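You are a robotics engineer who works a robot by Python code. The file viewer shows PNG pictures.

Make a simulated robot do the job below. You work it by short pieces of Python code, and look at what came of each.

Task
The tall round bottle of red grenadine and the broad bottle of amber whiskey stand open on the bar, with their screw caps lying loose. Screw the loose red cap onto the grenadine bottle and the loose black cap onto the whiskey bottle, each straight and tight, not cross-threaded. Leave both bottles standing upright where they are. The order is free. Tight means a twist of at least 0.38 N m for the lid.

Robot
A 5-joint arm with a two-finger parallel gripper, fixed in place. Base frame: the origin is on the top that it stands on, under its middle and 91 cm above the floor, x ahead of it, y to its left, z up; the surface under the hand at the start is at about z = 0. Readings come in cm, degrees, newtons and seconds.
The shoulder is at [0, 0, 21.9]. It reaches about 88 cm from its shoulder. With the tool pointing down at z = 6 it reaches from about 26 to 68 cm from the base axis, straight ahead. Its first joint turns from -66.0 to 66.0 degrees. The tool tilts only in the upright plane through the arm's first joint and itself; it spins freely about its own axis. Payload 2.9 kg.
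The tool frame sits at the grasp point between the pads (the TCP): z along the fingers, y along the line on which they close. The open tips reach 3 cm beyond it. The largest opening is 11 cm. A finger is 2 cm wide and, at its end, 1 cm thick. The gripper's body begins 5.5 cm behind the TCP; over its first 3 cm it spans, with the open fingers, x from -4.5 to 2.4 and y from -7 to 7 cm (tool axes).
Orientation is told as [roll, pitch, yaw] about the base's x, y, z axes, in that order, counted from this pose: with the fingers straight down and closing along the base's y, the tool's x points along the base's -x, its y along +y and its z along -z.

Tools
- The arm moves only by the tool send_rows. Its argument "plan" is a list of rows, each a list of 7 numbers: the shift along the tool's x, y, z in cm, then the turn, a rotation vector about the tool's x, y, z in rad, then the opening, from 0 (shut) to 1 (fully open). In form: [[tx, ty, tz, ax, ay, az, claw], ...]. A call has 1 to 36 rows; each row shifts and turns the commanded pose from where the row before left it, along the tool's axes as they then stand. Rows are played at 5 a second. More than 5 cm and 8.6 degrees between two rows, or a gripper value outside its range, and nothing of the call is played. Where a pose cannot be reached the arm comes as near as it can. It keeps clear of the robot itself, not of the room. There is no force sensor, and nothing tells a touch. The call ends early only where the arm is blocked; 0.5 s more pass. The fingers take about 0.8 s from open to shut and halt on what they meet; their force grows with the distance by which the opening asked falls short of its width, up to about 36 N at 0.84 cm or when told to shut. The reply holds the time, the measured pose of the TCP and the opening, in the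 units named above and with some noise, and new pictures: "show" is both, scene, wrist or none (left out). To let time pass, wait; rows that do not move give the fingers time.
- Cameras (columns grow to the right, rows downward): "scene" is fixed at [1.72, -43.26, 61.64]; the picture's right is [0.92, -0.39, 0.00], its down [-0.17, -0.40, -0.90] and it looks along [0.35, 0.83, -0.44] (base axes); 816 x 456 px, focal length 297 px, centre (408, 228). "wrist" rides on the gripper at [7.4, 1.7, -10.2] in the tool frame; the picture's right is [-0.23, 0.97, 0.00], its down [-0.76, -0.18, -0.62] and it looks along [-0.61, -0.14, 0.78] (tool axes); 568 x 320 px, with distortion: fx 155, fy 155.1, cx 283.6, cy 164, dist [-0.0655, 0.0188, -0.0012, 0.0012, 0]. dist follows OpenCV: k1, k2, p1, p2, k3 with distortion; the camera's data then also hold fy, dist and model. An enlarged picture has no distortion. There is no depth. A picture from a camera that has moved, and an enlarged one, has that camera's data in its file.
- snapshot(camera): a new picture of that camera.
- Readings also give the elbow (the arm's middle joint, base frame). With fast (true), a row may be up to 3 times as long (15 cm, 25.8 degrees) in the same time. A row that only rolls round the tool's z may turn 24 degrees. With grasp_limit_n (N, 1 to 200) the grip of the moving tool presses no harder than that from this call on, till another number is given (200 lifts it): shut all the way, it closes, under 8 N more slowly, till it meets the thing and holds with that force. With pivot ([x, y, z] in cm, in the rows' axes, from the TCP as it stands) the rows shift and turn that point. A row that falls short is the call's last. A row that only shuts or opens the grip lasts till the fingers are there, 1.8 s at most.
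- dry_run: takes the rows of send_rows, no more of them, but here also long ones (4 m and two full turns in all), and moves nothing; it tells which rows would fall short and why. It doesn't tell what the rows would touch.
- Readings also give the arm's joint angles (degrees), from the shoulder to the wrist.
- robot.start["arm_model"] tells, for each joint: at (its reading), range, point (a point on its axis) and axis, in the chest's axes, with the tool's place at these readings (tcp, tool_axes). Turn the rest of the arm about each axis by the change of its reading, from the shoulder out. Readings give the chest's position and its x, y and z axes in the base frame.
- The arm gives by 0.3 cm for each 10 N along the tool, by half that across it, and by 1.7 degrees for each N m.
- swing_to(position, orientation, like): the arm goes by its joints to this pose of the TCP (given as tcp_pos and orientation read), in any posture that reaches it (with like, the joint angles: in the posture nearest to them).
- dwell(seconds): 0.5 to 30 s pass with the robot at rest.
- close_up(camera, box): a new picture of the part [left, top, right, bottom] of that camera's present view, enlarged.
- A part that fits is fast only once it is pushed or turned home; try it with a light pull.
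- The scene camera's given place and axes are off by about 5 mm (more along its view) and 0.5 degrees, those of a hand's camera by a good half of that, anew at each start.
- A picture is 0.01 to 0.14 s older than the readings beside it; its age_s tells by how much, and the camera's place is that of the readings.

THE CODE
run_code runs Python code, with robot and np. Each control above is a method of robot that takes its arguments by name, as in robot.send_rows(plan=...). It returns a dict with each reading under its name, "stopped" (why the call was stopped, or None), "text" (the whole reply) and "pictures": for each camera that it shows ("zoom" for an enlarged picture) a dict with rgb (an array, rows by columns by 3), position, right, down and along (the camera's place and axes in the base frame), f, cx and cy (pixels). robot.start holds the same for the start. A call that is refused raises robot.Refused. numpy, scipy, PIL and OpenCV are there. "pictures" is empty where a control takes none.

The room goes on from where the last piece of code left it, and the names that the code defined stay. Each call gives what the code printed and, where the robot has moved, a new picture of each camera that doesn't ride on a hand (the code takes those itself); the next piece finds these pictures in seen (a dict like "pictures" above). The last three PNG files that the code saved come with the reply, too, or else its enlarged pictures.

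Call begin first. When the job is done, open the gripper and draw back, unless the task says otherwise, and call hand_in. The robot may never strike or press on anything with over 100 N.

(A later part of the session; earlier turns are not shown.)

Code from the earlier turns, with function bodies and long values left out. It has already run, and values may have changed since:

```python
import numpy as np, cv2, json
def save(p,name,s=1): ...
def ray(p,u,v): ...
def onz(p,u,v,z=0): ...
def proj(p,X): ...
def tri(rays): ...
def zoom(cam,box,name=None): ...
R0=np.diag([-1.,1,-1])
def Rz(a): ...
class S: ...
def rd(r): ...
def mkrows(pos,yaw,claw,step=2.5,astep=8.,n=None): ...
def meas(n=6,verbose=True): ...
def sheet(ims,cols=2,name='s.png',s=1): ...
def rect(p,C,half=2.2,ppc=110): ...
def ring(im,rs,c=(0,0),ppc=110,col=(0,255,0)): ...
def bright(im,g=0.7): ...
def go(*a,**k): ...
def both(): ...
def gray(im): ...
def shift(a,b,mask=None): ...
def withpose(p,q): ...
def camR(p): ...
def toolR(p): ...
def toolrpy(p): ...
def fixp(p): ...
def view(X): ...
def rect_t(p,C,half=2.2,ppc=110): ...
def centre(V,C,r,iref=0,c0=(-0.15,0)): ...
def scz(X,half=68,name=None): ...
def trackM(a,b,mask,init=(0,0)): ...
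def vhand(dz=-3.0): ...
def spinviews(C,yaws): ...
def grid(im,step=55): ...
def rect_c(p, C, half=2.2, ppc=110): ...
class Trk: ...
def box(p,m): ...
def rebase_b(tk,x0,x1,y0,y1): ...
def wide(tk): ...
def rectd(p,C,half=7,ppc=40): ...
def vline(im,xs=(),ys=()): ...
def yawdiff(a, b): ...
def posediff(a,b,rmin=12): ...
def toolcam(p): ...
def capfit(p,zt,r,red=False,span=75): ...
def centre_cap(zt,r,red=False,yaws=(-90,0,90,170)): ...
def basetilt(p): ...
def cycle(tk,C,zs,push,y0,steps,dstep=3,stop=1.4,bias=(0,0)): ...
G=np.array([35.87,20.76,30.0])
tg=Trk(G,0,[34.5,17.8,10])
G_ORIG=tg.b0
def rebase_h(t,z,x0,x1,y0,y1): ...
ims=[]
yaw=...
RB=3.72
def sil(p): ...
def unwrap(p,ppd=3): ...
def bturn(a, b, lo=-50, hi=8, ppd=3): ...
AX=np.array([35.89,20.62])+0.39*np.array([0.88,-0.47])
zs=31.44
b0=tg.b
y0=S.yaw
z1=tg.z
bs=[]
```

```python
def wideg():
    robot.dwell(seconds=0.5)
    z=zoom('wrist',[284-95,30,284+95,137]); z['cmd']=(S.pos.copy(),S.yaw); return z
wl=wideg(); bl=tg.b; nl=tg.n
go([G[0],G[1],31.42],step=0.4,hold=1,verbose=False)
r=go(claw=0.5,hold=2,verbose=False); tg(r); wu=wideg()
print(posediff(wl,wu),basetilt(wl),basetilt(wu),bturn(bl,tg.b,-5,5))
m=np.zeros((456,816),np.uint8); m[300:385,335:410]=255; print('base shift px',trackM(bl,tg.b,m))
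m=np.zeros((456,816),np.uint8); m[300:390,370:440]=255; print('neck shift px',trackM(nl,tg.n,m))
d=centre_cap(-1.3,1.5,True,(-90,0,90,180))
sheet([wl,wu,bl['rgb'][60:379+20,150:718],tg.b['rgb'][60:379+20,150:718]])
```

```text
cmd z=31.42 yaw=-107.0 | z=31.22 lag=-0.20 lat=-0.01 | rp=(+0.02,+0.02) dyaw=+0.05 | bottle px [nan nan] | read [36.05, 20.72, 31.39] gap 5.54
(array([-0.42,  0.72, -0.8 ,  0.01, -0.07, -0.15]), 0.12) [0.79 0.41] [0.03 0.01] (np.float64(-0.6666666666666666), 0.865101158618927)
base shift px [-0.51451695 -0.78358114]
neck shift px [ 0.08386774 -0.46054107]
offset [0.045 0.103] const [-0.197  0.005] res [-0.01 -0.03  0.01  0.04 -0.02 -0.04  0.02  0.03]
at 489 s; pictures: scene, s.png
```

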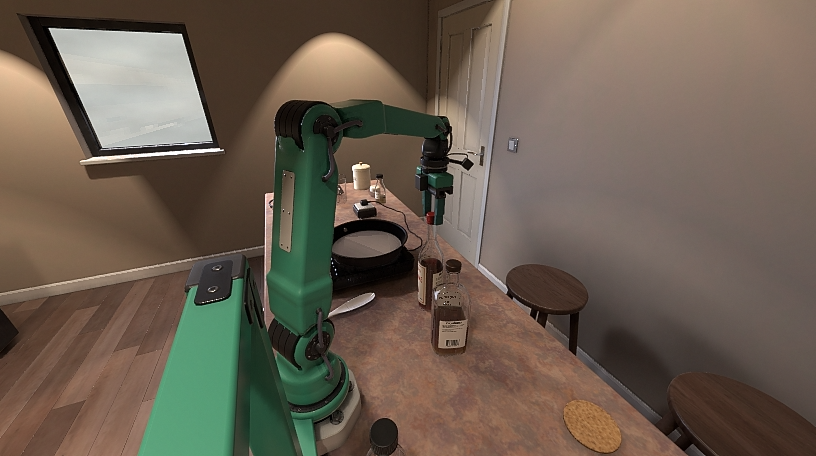

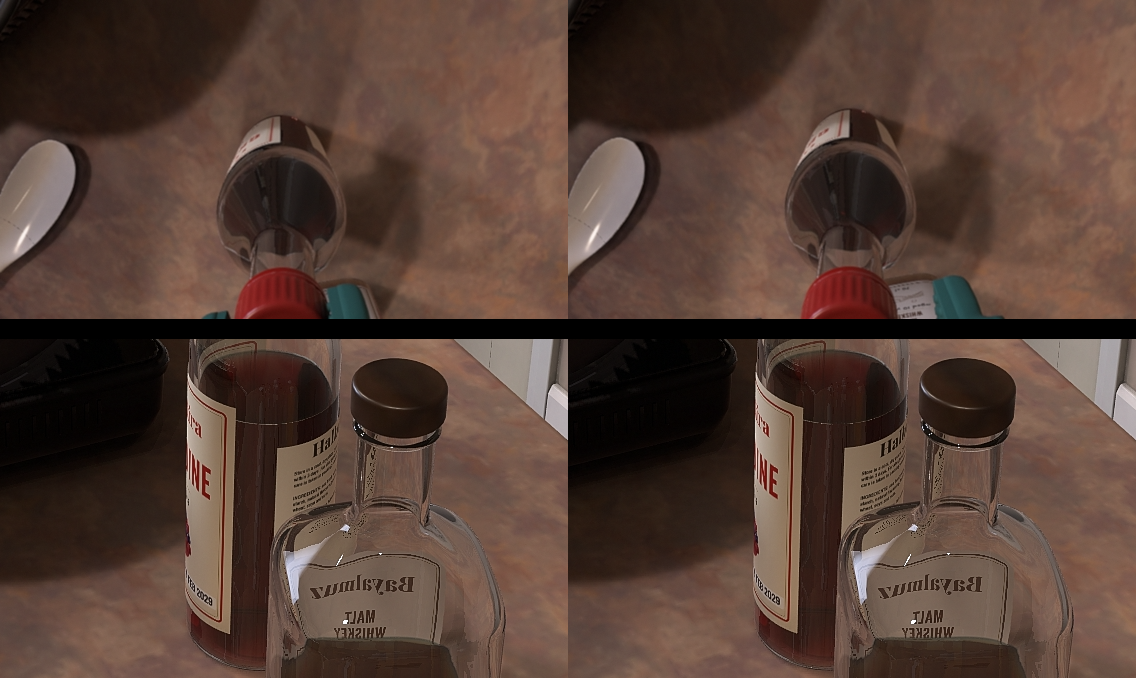

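```python
G[:2]+=d
az=np.arctan2(G[1],G[0]); RAD=np.array([np.cos(az),np.sin(az),0]); TAN=np.array([-np.sin(az),np.cos(az),0])
S.tilt=0.
def tilt(e):
    # lean of the tool's tip toward the base, in degrees
    v=(Rz(S.yaw)@R0).T@TAN*np.radians(e-S.tilt)
    r=robot.send_rows(plan=[[0,0,0,*map(float,v),float(S.claw)]]); S.tilt=e
    if r['stopped'] or 'out of reach' in r['text']: print(r['text'])
    return r
lean=lambda p: float(basetilt(p)@RAD[:2])
zs=31.45
go([G[0],G[1],zs],yaw=196,astep=15,verbose=False); go(yaw=190,astep=3,hold=1,verbose=False); tg(None,'free'); d0=tg.dyaw
go(claw=0.0,hold=2,grasp_limit_n=10,verbose=False); r=go(claw=0.0,hold=2,grasp_limit_n=200,verbose=False); tg(r,'grip'); z1=tg.z
pg=tg.p; bg=tg.b
for push in (0.6,1.1,1.5):
    r=go(np.r_[G[:2]-0.1*push*RAD[:2],zs-push],step=0.3,hold=1,verbose=False); tilt(0.4*push); tg(r); print('   lean',round(lean(tg.p),2))
    if tg.z<z1-0.15: break
b0=bg; y0=S.yaw; bs=[]
for i in range(10):
    r=go(yaw=S.yaw-2,astep=2,hold=1,verbose=False); tg(r); t,c=bturn(b0,tg.b,-30,5)
    print(f'   lean {lean(tg.p):.2f} twist {(tg.dyaw-d0)/1.7:.2f} hand {S.yaw-y0} bottle {t:.1f} ({c:.2f}) rel {S.yaw-y0-t:.1f}')
    bs.append(np.hstack([tg.n['rgb'][80:400,320:500],tg.b['rgb'][80:400,325:505]]))
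    if tg.dyaw-d0>1.3 or tg.z<z1-0.2 or abs(lean(tg.p))>1.0: break
sheet([bs[0],bs[len(bs)//2],bs[-1]],3); sheet([pg,tg.p],2,'w.png')
```

```text
free cmd z=31.45 yaw=190.0 | z=31.36 lag=-0.09 lat=-0.05 | rp=(+0.01,-0.07) dyaw=+0.35 | bottle px [nan nan]
grip cmd z=31.45 yaw=190.0 | z=31.36 lag=-0.09 lat=-0.04 | rp=(+0.01,-0.06) dyaw=+0.35 | bottle px [nan nan] | read [35.98, 20.71, 31.44] gap 3.16
 cmd z=30.85 yaw=190.0 | z=31.35 lag=+0.50 lat=-0.05 | rp=(-0.02,+0.00) dyaw=+0.36 | bottle px [nan nan] | read [35.99, 20.71, 31.44] gap 3.16
   lean 0.01
 cmd z=30.35 yaw=190.0 | z=31.35 lag=+1.00 lat=-0.03 | rp=(-0.02,+0.01) dyaw=+0.41 | bottle px [nan nan] | read [35.98, 20.69, 31.44] gap 3.16
   lean 0.01
 cmd z=29.95 yaw=190.0 | z=31.33 lag=+1.38 lat=-0.06 | rp=(-0.14,+0.24) dyaw=+0.35 | bottle px [nan nan] | read [35.97, 20.68, 31.44] gap 3.16
   lean 0.27
 cmd z=29.95 yaw=188.0 | z=31.33 lag=+1.38 lat=-0.07 | rp=(+0.06,+0.21) dyaw=+1.14 | bottle px [nan nan] | read [35.97, 20.7, 31.44] gap 3.16
   lean 0.18 twist 0.47 hand -2.0 bottle -0.3 (0.88) rel -1.7
 cmd z=29.95 yaw=186.0 | z=31.33 lag=+1.38 lat=-0.07 | rp=(-0.12,+0.18) dyaw=+0.82 | bottle px [nan nan] | read [35.96, 20.67, 31.44] gap 3.16
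   lean 0.21 twist 0.27 hand -4.0 bottle -1.7 (0.81) rel -2.3
 cmd z=29.95 yaw=184.0 | z=31.33 lag=+1.38 lat=-0.06 | rp=(-0.05,+0.04) dyaw=+1.05 | bottle px [nan nan] | read [35.94, 20.67, 31.44] gap 3.16
   lean 0.06 twist 0.41 hand -6.0 bottle -3.7 (0.69) rel -2.3
 cmd z=29.95 yaw=182.0 | z=31.33 lag=+1.38 lat=-0.09 | rp=(+0.03,+0.07) dyaw=+1.12 | bottle px [nan nan] | read [36.05, 20.72, 31.53] gap 3.16
   lean 0.05 twist 0.45 hand -8.0 bottle -6.3 (0.69) rel -1.7
 cmd z=29.95 yaw=180.0 | z=31.33 lag=+1.38 lat=-0.07 | rp=(-0.03,+0.05) dyaw=+1.08 | bottle px [nan nan] | read [36.09, 20.73, 31.53] gap 3.16
   lean 0.06 twist 0.43 hand -10.0 bottle -7.7 (0.75) rel -2.3
 cmd z=29.95 yaw=178.0 | z=31.33 lag=+1.38 lat=-0.07 | rp=(+0.00,+0.06) dyaw=+1.03 | bottle px [nan nan] | read [36.09, 20.74, 31.53] gap 3.16
   lean 0.05 twist 0.40 hand -12.0 bottle -9.7 (0.71) rel -2.3
 cmd z=29.95 yaw=176.0 | z=31.34 lag=+1.39 lat=-0.06 | rp=(-0.05,+0.11) dyaw=+1.08 | bottle px [nan nan] | read [36.07, 20.65, 31.62] gap 3.16
   lean 0.13 twist 0.43 hand -14.0 bottle -11.3 (0.76) rel -2.7
 cmd z=29.95 yaw=174.0 | z=31.33 lag=+1.38 lat=-0.05 | rp=(-0.09,+0.15) dyaw=+0.84 | bottle px [nan nan] | read [36.07, 20.63, 31.62] gap 3.16
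   lean 0.16 twist 0.28 hand -16.0 bottle -12.7 (0.68) rel -3.3
 cmd z=29.95 yaw=172.0 | z=31.33 lag=+1.38 lat=-0.06 | rp=(-0.07,+0.14) dyaw=+0.98 | bottle px [nan nan] | read [36.05, 20.63, 31.62] gap 3.16
   lean 0.16 twist 0.37 hand -18.0 bottle -15.0 (0.60) rel -3.0
 cmd z=29.95 yaw=170.0 | z=31.33 lag=+1.38 lat=-0.08 | rp=(-0.04,+0.12) dyaw=+1.03 | bottle px [nan nan] | read [36.03, 20.65, 31.61] gap 3.16
   lean 0.12 twist 0.40 hand -20.0 bottle -17.3 (0.58) rel -2.7
at 513 s; pictures: scene, s.png, w.png
```

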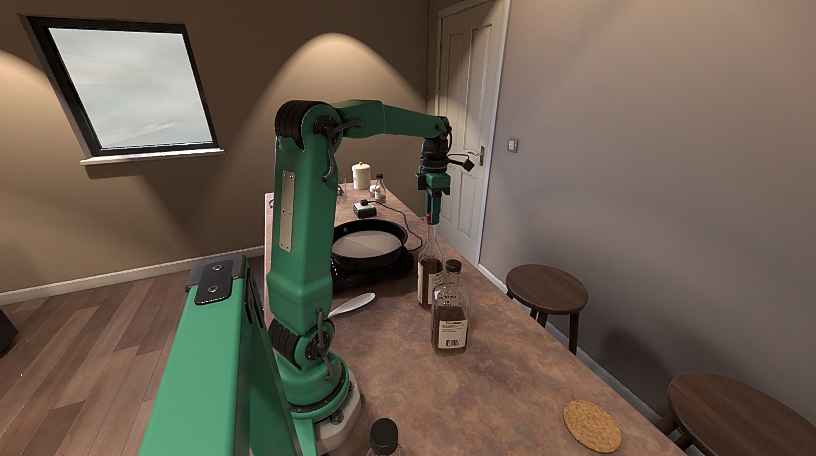

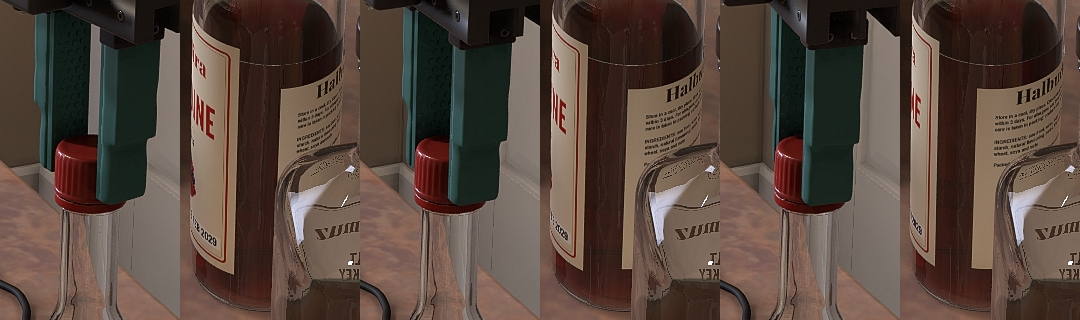

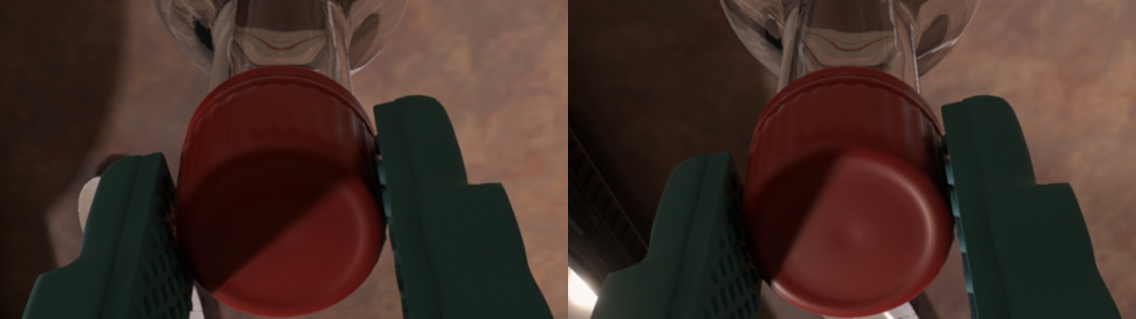

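```python
push=1.87
r=go(np.r_[G[:2]-0.1*push*RAD[:2],zs-push],step=0.2,hold=1,verbose=False); tilt(0.85); tg(r); print('   lean',round(lean(tg.p),2))
b0=tg.b; y0=S.yaw; bs=[]; tot=0; bp=b0
for i in range(12):
    r=go(yaw=S.yaw-(2 if i<6 else 4),astep=4,hold=1,verbose=False); tg(r); t,c=bturn(b0,tg.b,-42,5)
    print(f'   lean {lean(tg.p):.2f} twist {(tg.dyaw-d0)/1.7:.2f} hand {S.yaw-y0} bottle {t:.1f} ({c:.2f}) rel {S.yaw-y0-t:.1f}')
    bs.append(np.hstack([tg.n['rgb'][80:400,320:500],tg.b['rgb'][80:400,325:505]]))
    if tg.dyaw-d0>1.3 or tg.z<z1-0.2 or abs(lean(tg.p))>1.0: break
sheet([bs[0],bs[len(bs)//2],bs[-1]],3); sheet([pg,tg.p],2,'w.png')
```

```text
cmd z=29.58 yaw=170.0 | z=31.31 lag=+1.73 lat=-0.11 | rp=(-0.14,+0.26) dyaw=+0.88 | bottle px [nan nan] | read [35.93, 20.76, 31.43] gap 3.16
   lean 0.29
 cmd z=29.58 yaw=168.0 | z=31.31 lag=+1.73 lat=-0.10 | rp=(-0.16,+0.13) dyaw=+1.21 | bottle px [nan nan] | read [35.94, 20.76, 31.43] gap 3.16
   lean 0.20 twist 0.51 hand -2.0 bottle 0.0 (0.99) rel -2.0
 cmd z=29.58 yaw=166.0 | z=31.31 lag=+1.73 lat=-0.10 | rp=(-0.28,+0.39) dyaw=+1.00 | bottle px [nan nan] | read [35.95, 20.75, 31.42] gap 3.16
   lean 0.48 twist 0.38 hand -4.0 bottle -0.3 (0.88) rel -3.7
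 cmd z=29.58 yaw=164.0 | z=31.30 lag=+1.72 lat=-0.08 | rp=(-0.19,+0.30) dyaw=+1.14 | bottle px [13.  16.4] | read [35.97, 20.76, 31.42] gap 3.15
   lean 0.34 twist 0.46 hand -6.0 bottle -1.3 (0.86) rel -4.7
 cmd z=29.58 yaw=162.0 | z=31.30 lag=+1.72 lat=-0.09 | rp=(-0.27,+0.16) dyaw=+1.21 | bottle px [15.3 -2.9] | read [36.07, 20.75, 31.44] gap 3.15
   lean 0.30 twist 0.50 hand -8.0 bottle -2.7 (0.81) rel -5.3
 cmd z=29.58 yaw=160.0 | z=31.29 lag=+1.71 lat=-0.08 | rp=(-0.28,+0.27) dyaw=+1.25 | bottle px [10.7 -3.8] | read [36.08, 20.76, 31.43] gap 3.15
   lean 0.38 twist 0.53 hand -10.0 bottle -4.3 (0.77) rel -5.7
 cmd z=29.58 yaw=158.0 | z=31.30 lag=+1.72 lat=-0.06 | rp=(-0.26,+0.29) dyaw=+1.09 | bottle px [  9.6 -22.3] | read [36.1, 20.76, 31.43] gap 3.15
   lean 0.38 twist 0.43 hand -12.0 bottle -6.0 (0.73) rel -6.0
 cmd z=29.58 yaw=154.0 | z=31.28 lag=+1.70 lat=-0.11 | rp=(-0.28,+0.15) dyaw=+1.21 | bottle px [nan nan] | read [36.04, 20.77, 31.42] gap 3.15
   lean 0.31 twist 0.50 hand -16.0 bottle -10.0 (0.73) rel -6.0
STOPPED time: 523.9
tcp_pos: [36.05, 20.76, 31.4]
orientation: [-0.3, 0.1, 151.4]
finger_gap: 3.15
joint angles: [-30.0, 7.8, 0.0, 93.2, 0.0, 78.5, -121.5]
elbow: [6.6, 3.61, 55.36]
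joints allow a turn about the tool's z of: [290.0, -50.0]
chest position: [-0.04, -0.07, 21.84]
chest axes: [[1.0, 0.0, 0.0], [0.0, 1.0, 0.0], [0.0, 0.0, 1.0]]
stopped in row 2: the arm was blocked; the commanded pose is now the measured one
Traceback (most recent call last):
  File "code45", line 6, in <module>
    r=go(yaw=S.yaw-(2 if i<6 else 4),astep=4,hold=1,verbose=False); tg(r); t,c=bturn(b0,tg.b,-42,5)
  File "code9", line 5, in go
    r=_go(*a,**k)
  File "code4", line 29, in go
    print('STOPPED',r['text']); raise RuntimeError('stopped')
                                ^^^^^^^^^^^^^^^^^^^^^^^^^^^^^
RuntimeError: stopped
at 524 s; pictures: scene, 1499_zoom.png, 1500_zoom.png, 1502_zoom.png
```

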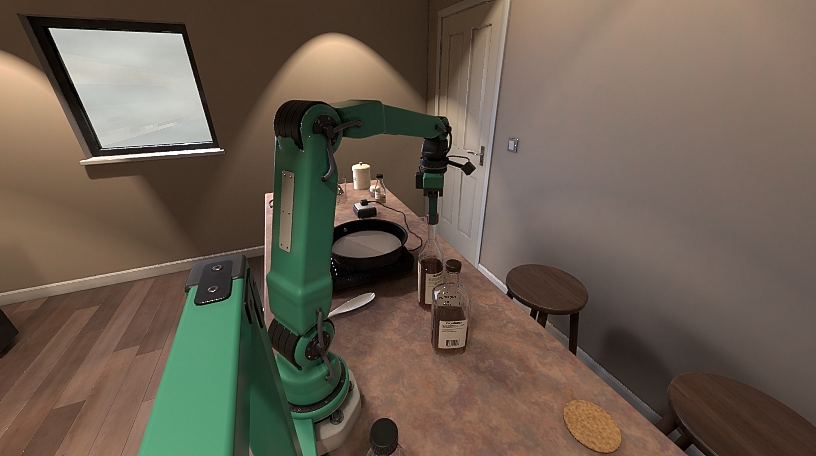

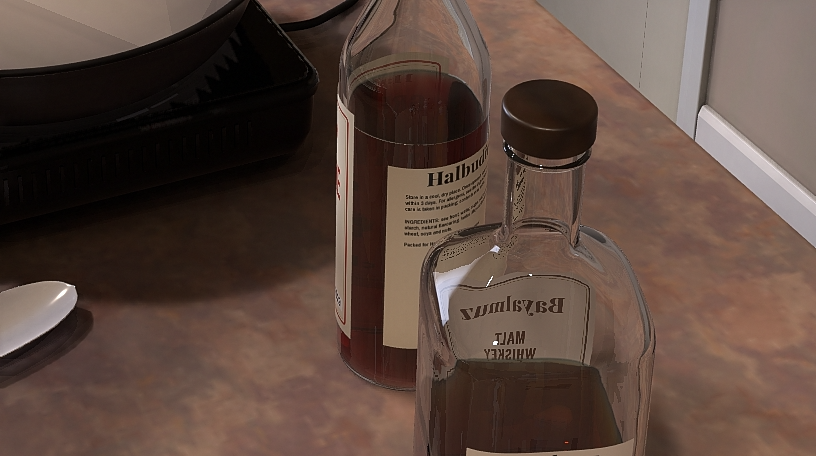

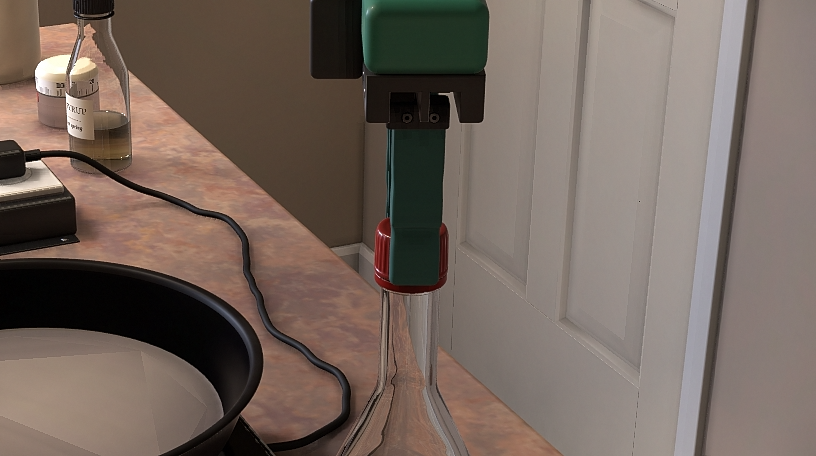

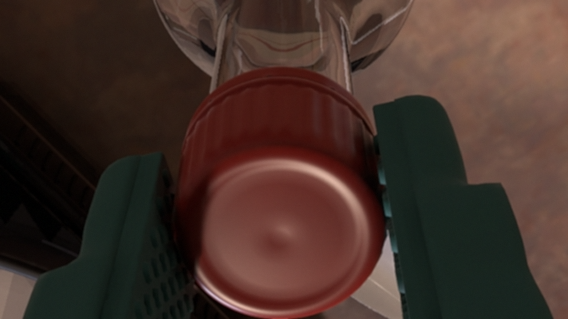

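```python
r=robot.dwell(seconds=0.6); print(r['text'])
S.pos=np.array([36.05,20.76,31.4]); S.yaw=151.4; S.tilt=-0.33
pl=tg.p
tg(r)
def ribs(p):
    q=toolcam(p); a=np.radians(167.06+np.arange(-60,60,0.25)); z=np.arange(-1.5,-3.1,-0.01)
    A,Z=np.meshgrid(a,z)
    uv=proj(q,np.stack([-0.22+1.58*np.cos(A.ravel()),1.58*np.sin(A.ravel()),Z.ravel()],1))-0.5
    return cv2.remap(p['rgb'],uv[:,0].reshape(A.shape).astype('f4'),uv[:,1].reshape(A.shape).astype('f4'),cv2.INTER_CUBIC)
def rp(p):
    g=np.log(ribs(p).astype('f4').mean(2)+5)[50:120].mean(0); from scipy.ndimage import gaussian_filter1d as gf
    return gf(g,2)-gf(g,16)
def stretch(i):
    g=i.astype('f4').mean(2); g=g/cv2.GaussianBlur(g+1,(0,0),15); return np.repeat(np.clip(128+(g-1)*700,0,255).astype(np.uint8)[...,None],3,2)
sheet([stretch(ribs(p)) for p in (pg,pl,tg.p)],1,s=1.6)
a,b=rp(pg),rp(pl)
print([(s/4,round(float(np.corrcoef(a[60:420],b[60+s:420+s])[0,1]),2)) for s in range(-28,29,4)])
```

```text
time: 524.5
tcp_pos: [36.05, 20.76, 31.4]
orientation: [-0.3, 0.1, 151.4]
finger_gap: 3.15
joint angles: [-30.0, 7.8, 0.0, 93.2, 0.0, 78.5, -121.4]
elbow: [6.6, 3.61, 55.36]
chest position: [-0.04, -0.07, 21.84]
chest axes: [[1.0, 0.0, 0.0], [0.0, 1.0, 0.0], [0.0, 0.0, 1.0]]
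 cmd z=31.40 yaw=151.4 | z=31.27 lag=-0.13 lat=-0.12 | rp=(-0.40,+0.21) dyaw=+0.13 | bottle px [  9.6 -16.9] | read [36.05, 20.76, 31.4] gap 3.15
[(-7.0, -0.1), (-6.0, -0.4), (-5.0, -0.55), (-4.0, -0.62), (-3.0, -0.6), (-2.0, -0.42), (-1.0, -0.12), (0.0, 0.23), (1.0, 0.57), (2.0, 0.79), (3.0, 0.8), (4.0, 0.56), (5.0, 0.16), (6.0, -0.22), (7.0, -0.5)]
at 525 s; pictures: scene, s.png
```

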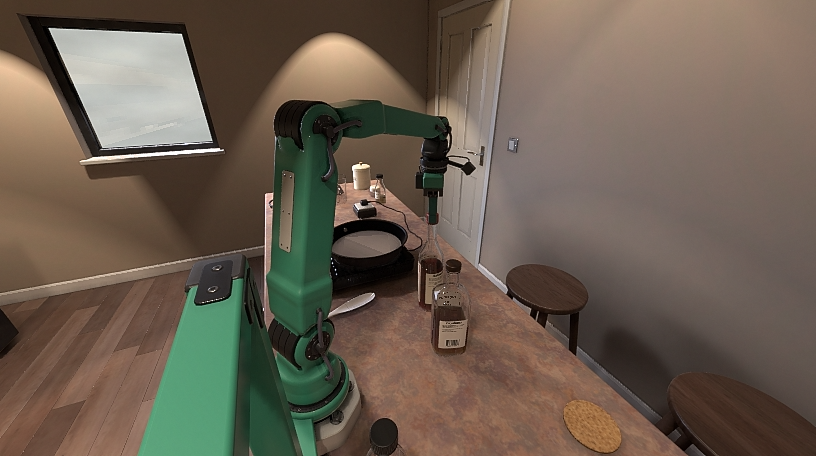

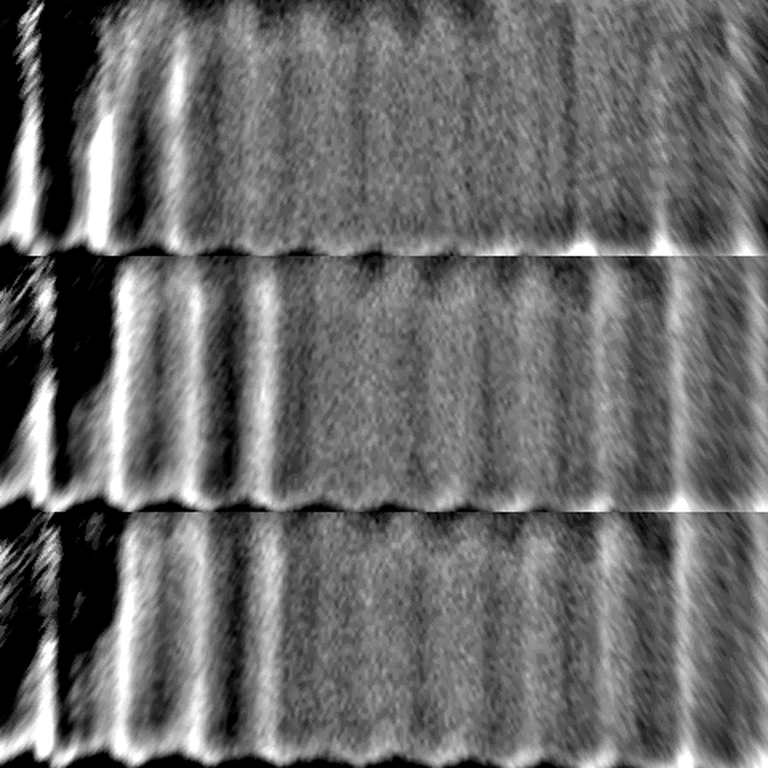

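```python
r=go(claw=0.5,hold=2); tg(r); print(lean(tg.p))
tilt(0.); go(hold=1); tg(); print(lean(tg.p))
d=centre_cap(-1.3,1.5,True,(90,0,-90,0,90,180))
G[:2]=S.pos[:2]+d; print(G)
tg(); print(lean(tg.p))
sheet([unwrap(G_ORIG),unwrap(tg.b)],2,'z.png'); save(tg.n,'w.png')
```

```text
t=526.0 tcp=[36.05, 20.76, 31.4] ori=[-0.3, 0.1, 151.4] gap=5.55 j=[-30.0, 7.8, 0.0, 93.2, 0.0, 78.5, -121.4] stop=None | cmd=[36.05 20.76 31.4 ] yaw=151.4
 cmd z=31.40 yaw=151.4 | z=31.27 lag=-0.13 lat=-0.12 | rp=(-0.40,+0.21) dyaw=+0.13 | bottle px [  9.6 -12. ] | read [36.05, 20.76, 31.4] gap 5.55
0.45415823263327737
t=527.4 tcp=[36.05, 20.76, 31.4] ori=[-0.3, 0.1, 151.4] gap=5.55 j=[-30.0, 7.8, 0.0, 93.2, 0.0, 78.5, -121.4] stop=None | cmd=[36.05 20.76 31.4 ] yaw=151.4
 cmd z=31.40 yaw=151.4 | z=31.27 lag=-0.13 lat=-0.12 | rp=(-0.40,+0.21) dyaw=+0.13 | bottle px [  9.7 -10.8]
0.45415823263327737
offset [-0.011  0.015] const [-0.142 -0.009] res [ 0.   -0.03  0.05  0.04  0.01 -0.05 -0.02  0.05 -0.06 -0.02  0.02  0.02]
[36.03882353 20.77529412 30.        ]
 cmd z=31.40 yaw=180.0 | z=31.34 lag=-0.06 lat=-0.03 | rp=(+0.07,+0.10) dyaw=-0.12 | bottle px [  9.7 -10.7]
0.05130951004240203
at 542 s; pictures: scene, z.png, w.png
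```

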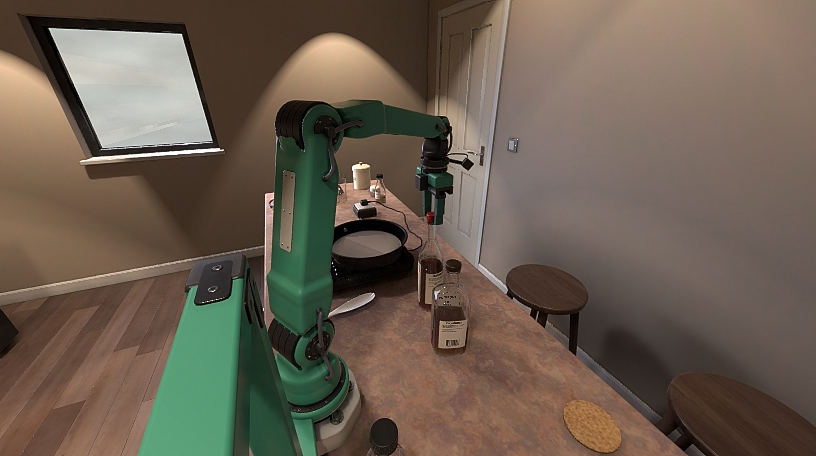

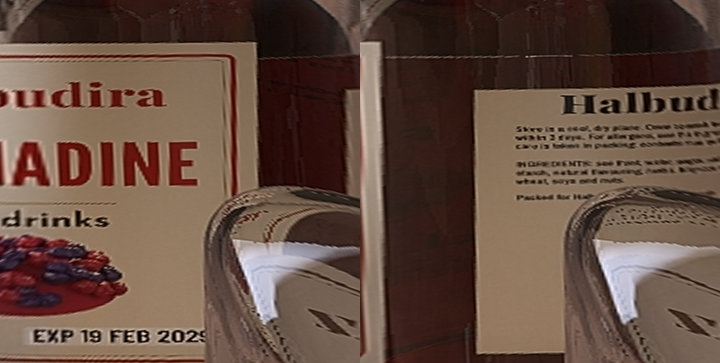

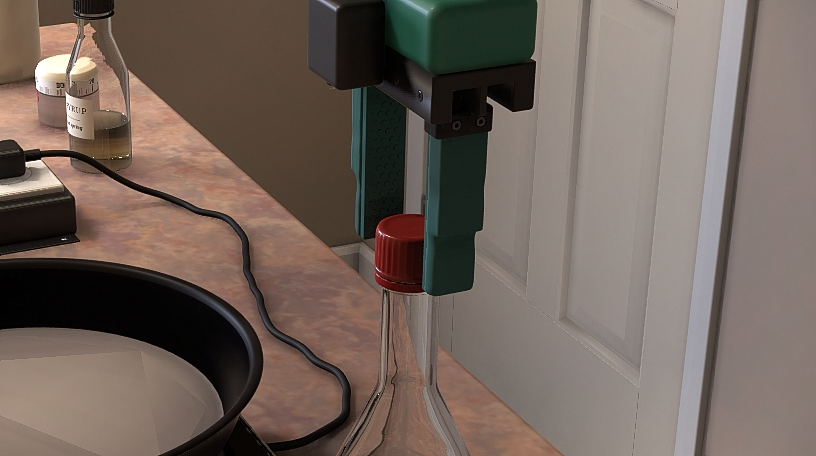

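```python
zs=31.45
go([G[0],G[1],zs],yaw=196,astep=15,verbose=False); go(yaw=190,astep=3,hold=1,verbose=False); tg(None,'free'); d0=tg.dyaw
# unloaded reference run
ref={}
ys=[187,184,181,178,175,172,169,166]
for y in ys:
    go(yaw=y,astep=3,hold=1,verbose=False); ref[y]=wideg()
go(yaw=196,astep=15,verbose=False); go(yaw=190,astep=3,hold=1,verbose=False)
go(claw=0.0,hold=2,grasp_limit_n=10,verbose=False); r=go(claw=0.0,hold=2,grasp_limit_n=200,verbose=False); tg(r,'grip'); z1=tg.z
pg=tg.p; b0=tg.b
for push in (0.6,1.1,1.65):
    r=go(np.r_[G[:2]-0.1*push*RAD[:2],zs-push],step=0.3,hold=1,verbose=False); tilt(0.47*push)
tg(r); y0=S.yaw
for y in ys:
    r=go(yaw=y,astep=3,hold=1,verbose=False); tg(r); t,c=bturn(b0,tg.b,-30,5); wl=wideg(); x,e=posediff(ref[y],wl)
    print(f'   lean {lean(tg.p):.2f} twist read {(toolrpy(wl)[2]-toolrpy(ref[y])[2])/1.7:.2f} pictures {x[2]/1.7:.2f} ({e}) hand {S.yaw-y0} bottle {t:.1f} ({c:.2f}) rel {S.yaw-y0-t:.1f}')
    if tg.z<z1-0.2 or abs(lean(tg.p))>1.0: break
a,b=rp(pg),rp(tg.p)
print(max((round(float(np.corrcoef(a[60:420],b[60+s:420+s])[0,1]),2),s/4) for s in range(-20,21)))
sheet([ref[y],wl])
```

```text
free cmd z=31.45 yaw=190.0 | z=31.32 lag=-0.13 lat=-0.08 | rp=(+0.05,+0.02) dyaw=+0.22 | bottle px [  9.7 -11.1]
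grip cmd z=31.45 yaw=190.0 | z=31.39 lag=-0.06 lat=-0.09 | rp=(-0.05,+0.00) dyaw=+0.13 | bottle px [  9.7 -10.7] | read [36.03, 20.78, 31.52] gap 3.12
 cmd z=29.80 yaw=190.0 | z=31.36 lag=+1.56 lat=-0.11 | rp=(+0.02,+0.27) dyaw=+0.33 | bottle px [  9.7 -10.8] | read [36.03, 20.77, 31.51] gap 3.12
 cmd z=29.80 yaw=187.0 | z=31.35 lag=+1.55 lat=-0.12 | rp=(+0.06,+0.23) dyaw=+0.99 | bottle px [  8.  -12.7] | read [35.9, 20.66, 31.69] gap 3.12
   lean 0.19 twist read 0.33 pictures 0.39 (0.13) hand -3.0 bottle -1.3 (0.79) rel -1.7
 cmd z=29.80 yaw=184.0 | z=31.34 lag=+1.54 lat=-0.13 | rp=(-0.10,+0.29) dyaw=+0.76 | bottle px [  4.2 -11.9] | read [35.88, 20.66, 31.68] gap 3.12
   lean 0.31 twist read 0.27 pictures 0.26 (0.17) hand -6.0 bottle -4.3 (0.75) rel -1.7
 cmd z=29.80 yaw=181.0 | z=31.35 lag=+1.55 lat=-0.13 | rp=(-0.08,+0.16) dyaw=+1.08 | bottle px [  0.7 -11.1] | read [35.9, 20.71, 31.68] gap 3.12
   lean 0.18 twist read 0.47 pictures 0.52 (0.15) hand -9.0 bottle -7.0 (0.79) rel -2.0
 cmd z=29.80 yaw=178.0 | z=31.34 lag=+1.54 lat=-0.14 | rp=(-0.07,+0.24) dyaw=+0.94 | bottle px [ -2.1 -11.4] | read [35.9, 20.68, 31.68] gap 3.12
   lean 0.24 twist read 0.41 pictures 0.44 (0.15) hand -12.0 bottle -9.7 (0.65) rel -2.3
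 cmd z=29.80 yaw=175.0 | z=31.34 lag=+1.54 lat=-0.12 | rp=(-0.15,+0.32) dyaw=+0.92 | bottle px [ -5.2 -11.2] | read [35.91, 20.67, 31.67] gap 3.12
   lean 0.35 twist read 0.36 pictures 0.39 (0.12) hand -15.0 bottle -12.3 (0.56) rel -2.7
 cmd z=29.80 yaw=172.0 | z=31.33 lag=+1.53 lat=-0.11 | rp=(-0.11,+0.24) dyaw=+1.00 | bottle px [ -8.3 -11. ] | read [35.92, 20.65, 31.67] gap 3.12
   lean 0.26 twist read 0.42 pictures 0.41 (0.16) hand -18.0 bottle -15.0 (0.44) rel -3.0
 cmd z=29.80 yaw=169.0 | z=31.34 lag=+1.54 lat=-0.12 | rp=(-0.27,+0.21) dyaw=+0.86 | bottle px [-12.  -12.3] | read [35.93, 20.71, 31.67] gap 3.12
   lean 0.34 twist read 0.31 pictures 0.33 (0.09) hand -21.0 bottle -18.0 (0.63) rel -3.0
 cmd z=29.80 yaw=166.0 | z=31.33 lag=+1.53 lat=-0.11 | rp=(-0.20,+0.29) dyaw=+1.21 | bottle px [-14.1 -12.2] | read [35.94, 20.7, 31.67] gap 3.12
   lean 0.35 twist read 0.57 pictures 0.51 (0.14) hand -24.0 bottle -20.3 (0.55) rel -3.7
(0.89, 0.25)
at 577 s; pictures: scene, s.png
```

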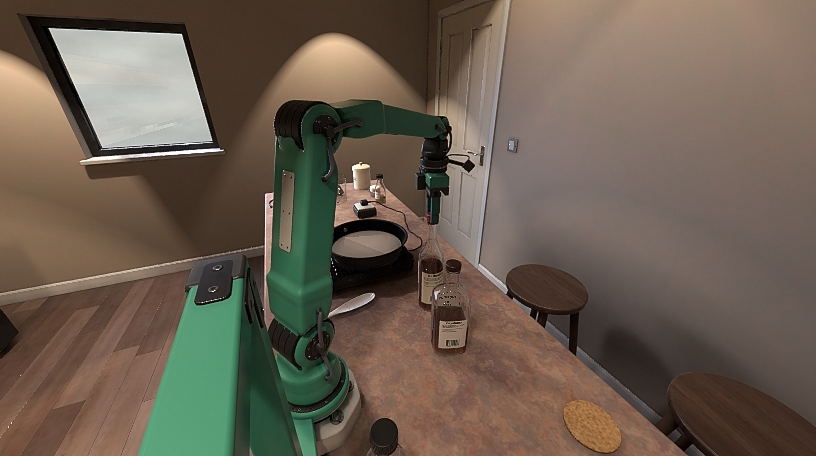

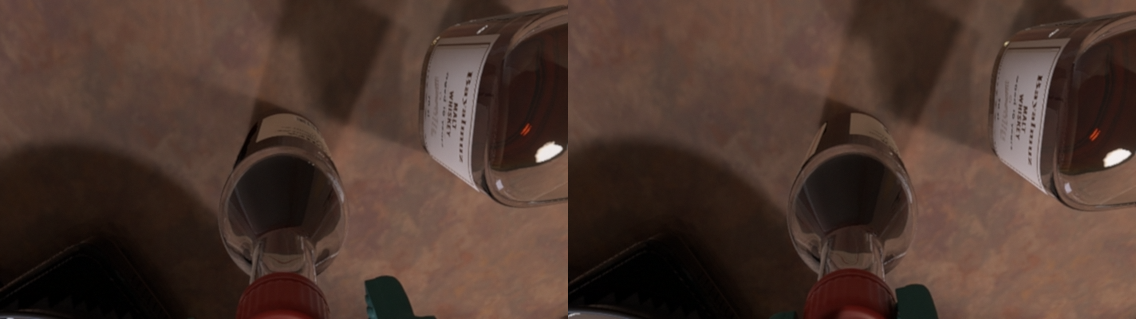

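```python
bs=[]
for y in range(140,-81,-20):
    r=go(yaw=y,astep=5,hold=1,verbose=False); tg(r)
    print(f'   lean {lean(tg.p):.2f} twist {(tg.dyaw-0.3)/1.7:.2f}')
    bs.append(np.hstack([tg.n['rgb'][80:400,320:500],tg.b['rgb'][80:400,325:505]]))
    if tg.z<z1-0.25 or abs(lean(tg.p))>1.0: break
sheet(bs,4); print(bturn(G_ORIG,tg.b,-20,45)); sheet([unwrap(G_ORIG),unwrap(tg.b)],2,'z.png')
```

```text
cmd z=29.80 yaw=140.0 | z=31.30 lag=+1.50 lat=-0.10 | rp=(-0.27,+0.06) dyaw=+1.07 | bottle px [-15.2   8.6] | read [36.08, 20.82, 31.53] gap 3.16
   lean 0.28 twist 0.45
 cmd z=29.80 yaw=120.0 | z=31.28 lag=+1.48 lat=-0.12 | rp=(-0.14,+0.04) dyaw=+0.95 | bottle px [-13.6   8.4] | read [36.08, 20.83, 31.51] gap 3.16
   lean 0.14 twist 0.38
 cmd z=29.80 yaw=100.0 | z=31.27 lag=+1.47 lat=-0.17 | rp=(-0.22,-0.12) dyaw=+0.66 | bottle px [-15.    6.7] | read [35.88, 20.79, 31.33] gap 3.16
   lean 0.24 twist 0.21
 cmd z=29.80 yaw=80.0 | z=31.24 lag=+1.44 lat=-0.11 | rp=(-0.11,-0.21) dyaw=+0.98 | bottle px [-15.7   5.4] | read [35.98, 20.68, 31.38] gap 3.16
   lean 0.22 twist 0.40
 cmd z=29.80 yaw=60.0 | z=31.23 lag=+1.43 lat=-0.15 | rp=(-0.20,-0.42) dyaw=+1.21 | bottle px [nan nan] | read [35.97, 20.73, 31.36] gap 3.16
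   lean 0.47 twist 0.53
 cmd z=29.80 yaw=40.0 | z=31.21 lag=+1.41 lat=-0.15 | rp=(-0.12,-0.38) dyaw=+0.86 | bottle px [nan nan] | read [35.96, 20.7, 31.35] gap 3.16
   lean 0.40 twist 0.33
 cmd z=29.80 yaw=20.0 | z=31.21 lag=+1.41 lat=-0.10 | rp=(+0.11,-0.26) dyaw=+0.85 | bottle px [  8.4 -26.3] | read [36.02, 20.69, 31.34] gap 3.16
   lean 0.27 twist 0.32
 cmd z=29.80 yaw=0.0 | z=31.20 lag=+1.40 lat=-0.12 | rp=(+0.21,-0.31) dyaw=+0.97 | bottle px [ 2.1 -0.8] | read [36.01, 20.73, 31.33] gap 3.16
   lean 0.37 twist 0.39
 cmd z=29.80 yaw=-20.0 | z=31.19 lag=+1.39 lat=-0.12 | rp=(+0.16,-0.15) dyaw=+0.96 | bottle px [nan nan] | read [36.04, 20.78, 31.41] gap 3.16
   lean 0.21 twist 0.39
 cmd z=29.80 yaw=-40.0 | z=31.16 lag=+1.36 lat=-0.12 | rp=(+0.49,-0.20) dyaw=+0.83 | bottle px [nan nan] | read [36.02, 20.75, 31.4] gap 3.16
   lean 0.53 twist 0.31
 cmd z=29.80 yaw=-60.0 | z=31.16 lag=+1.36 lat=-0.15 | rp=(+0.36,-0.06) dyaw=+0.81 | bottle px [-0.7 -1.9] | read [36.0, 20.81, 31.38] gap 3.16
   lean 0.36 twist 0.30
 cmd z=29.80 yaw=-80.0 | z=31.16 lag=+1.36 lat=-0.18 | rp=(+0.36,-0.04) dyaw=+0.95 | bottle px [ 2.6 -1.9] | read [35.92, 20.83, 31.33] gap 3.16
   lean 0.33 twist 0.38
(np.float64(16.0), 0.29516303539276123)
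at 600 s; pictures: scene, s.png, z.png
```

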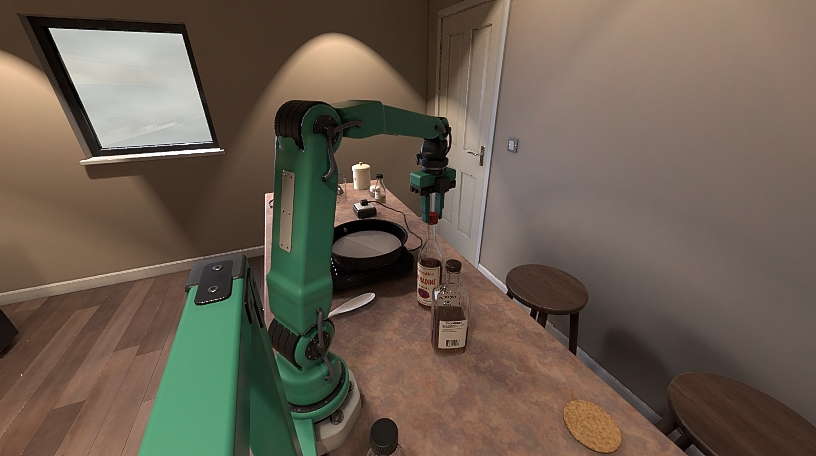

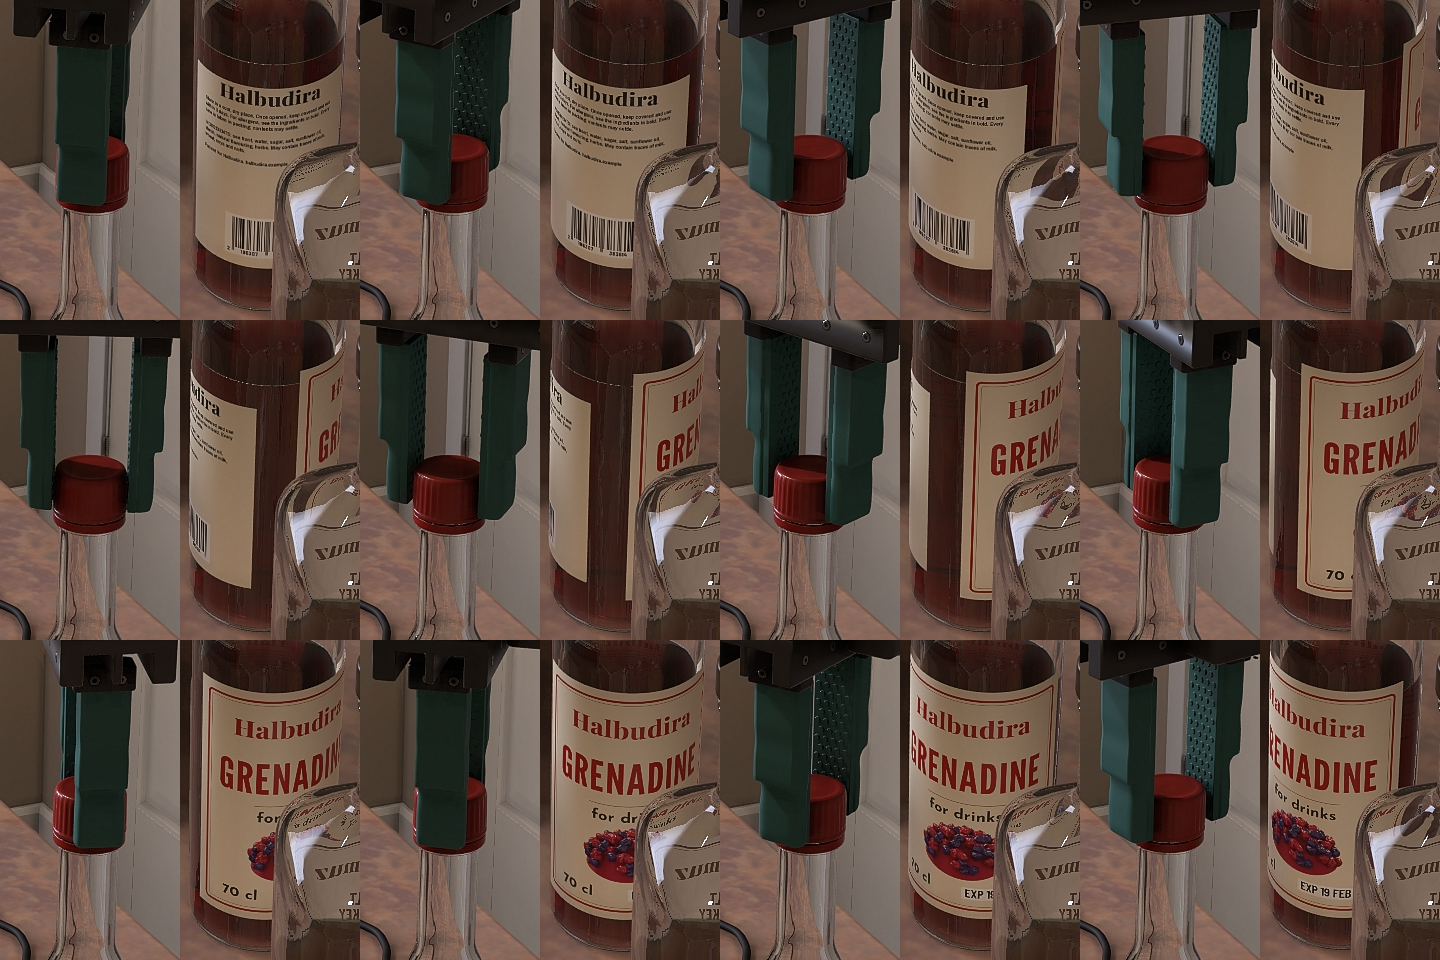

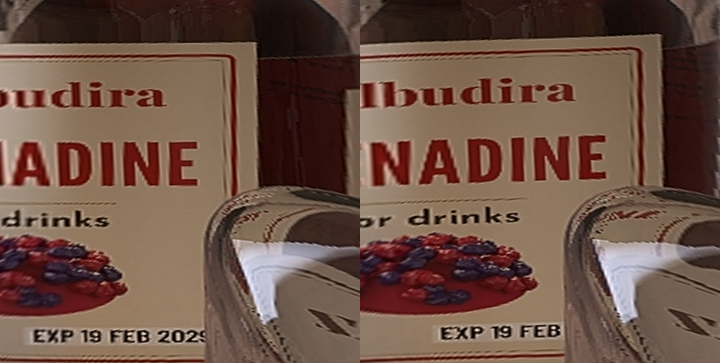

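```python
r=go(yaw=-96,astep=4,hold=1,verbose=False); tg(r)
tilt(0.3); r=go([G[0],G[1],30.7],step=0.3,hold=1,verbose=False); tilt(0.)
r=go([G[0],G[1],31.27],step=0.3,hold=1,verbose=False); tg(r)
r=go(claw=0.7,hold=3); tg(r)
r=go([G[0],G[1],42],step=1.5,claw=0.7)
r=go([30,14,48],yaw=0,claw=1.0)
robot.dwell(seconds=2)
a=scz([35.9,20.7,29],half=45); b=scz([33.4,5.3,23.5],half=45)
sheet([a,b],1,'s.png')
f=zoom('scene',[380,190,580,400]); save(f,'z.png')
print(bturn(G_ORIG,scz(tg.label),-20,20))
w=zoom('wrist',[200,60,370,160]); save(w,'w.png',1.6)
```

```text
cmd z=29.80 yaw=-96.0 | z=31.15 lag=+1.35 lat=-0.13 | rp=(+0.32,+0.09) dyaw=+0.88 | bottle px [ 2.5 -1.2] | read [35.96, 20.78, 31.32] gap 3.16
 cmd z=31.27 yaw=-96.0 | z=31.17 lag=-0.10 lat=-0.08 | rp=(+0.09,+0.13) dyaw=+0.45 | bottle px [ 1.6 -1.9] | read [36.05, 20.81, 31.27] gap 3.16
t=606.7 tcp=[36.07, 20.79, 31.26] ori=[0.1, 0.1, -96.2] gap=7.65 j=[-30.0, 8.0, 0.0, 93.1, 0.0, 78.7, 126.1] stop=None | cmd=[36.04 20.78 31.27] yaw=-96.0
 cmd z=31.27 yaw=-96.0 | z=31.17 lag=-0.10 lat=-0.08 | rp=(+0.14,+0.07) dyaw=+0.09 | bottle px [ 1.2 -2. ] | read [36.07, 20.79, 31.26] gap 7.65
t=609.4 tcp=[35.87, 20.65, 41.96] ori=[0.1, 0.1, -96.2] gap=7.65 j=[-29.9, 8.8, 0.0, 74.1, 0.0, 96.9, 126.0] stop=None | cmd=[36.04 20.78 42.  ] yaw=-96.0
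t=612.3 tcp=[29.86, 13.87, 47.94] ori=[0.2, -0.3, 0.2] gap=10.94 j=[-25.0, -3.2, 0.0, 77.3, 0.0, 105.5, 24.9] stop=None | cmd=[30. 14. 48.] yaw=0.0
(np.float64(0.6666666666666666), 0.47290322184562683)
at 614 s; pictures: scene, s.png, z.png, w.png
```

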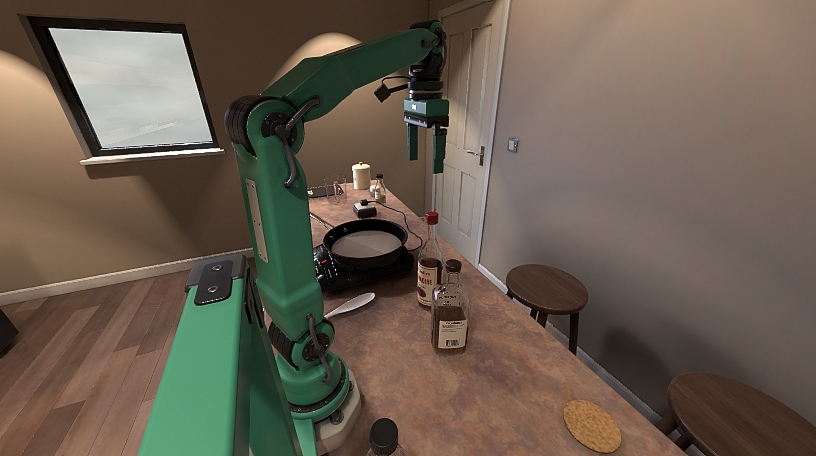

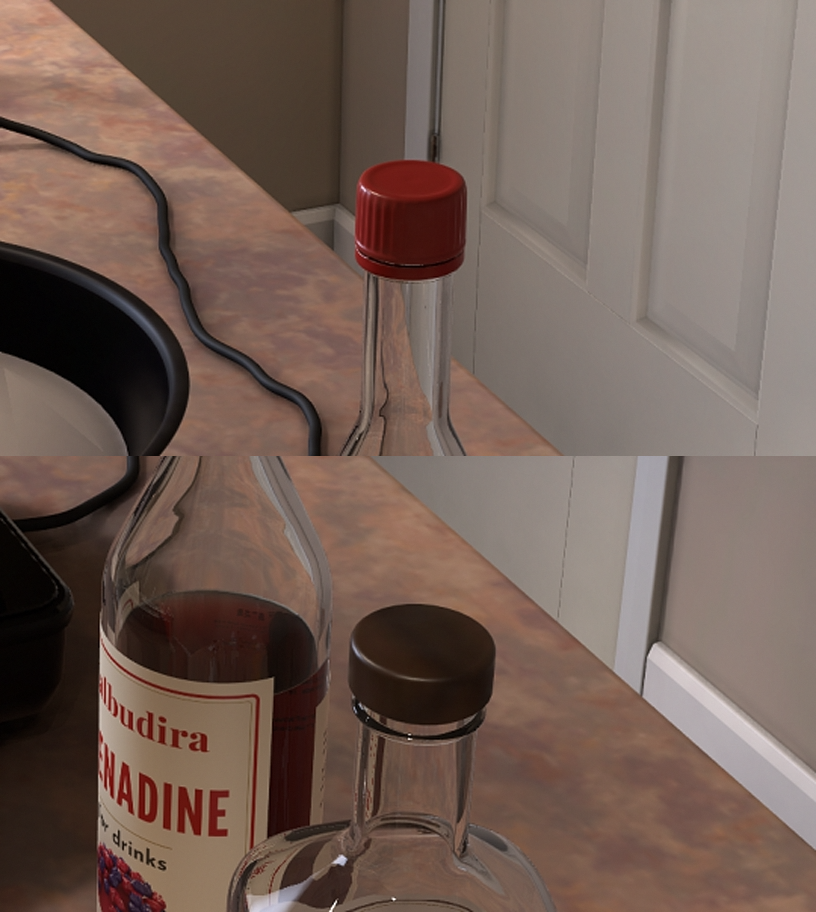

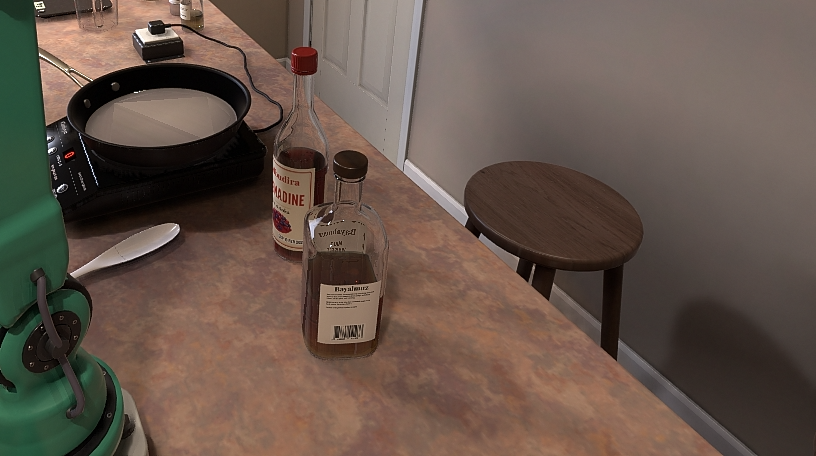

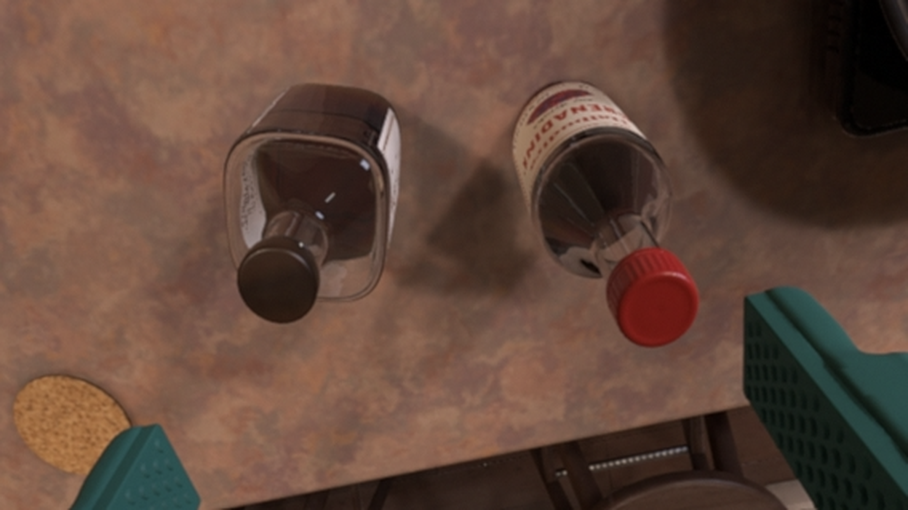

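Request:
hand_in()

```text
Handed in.
```

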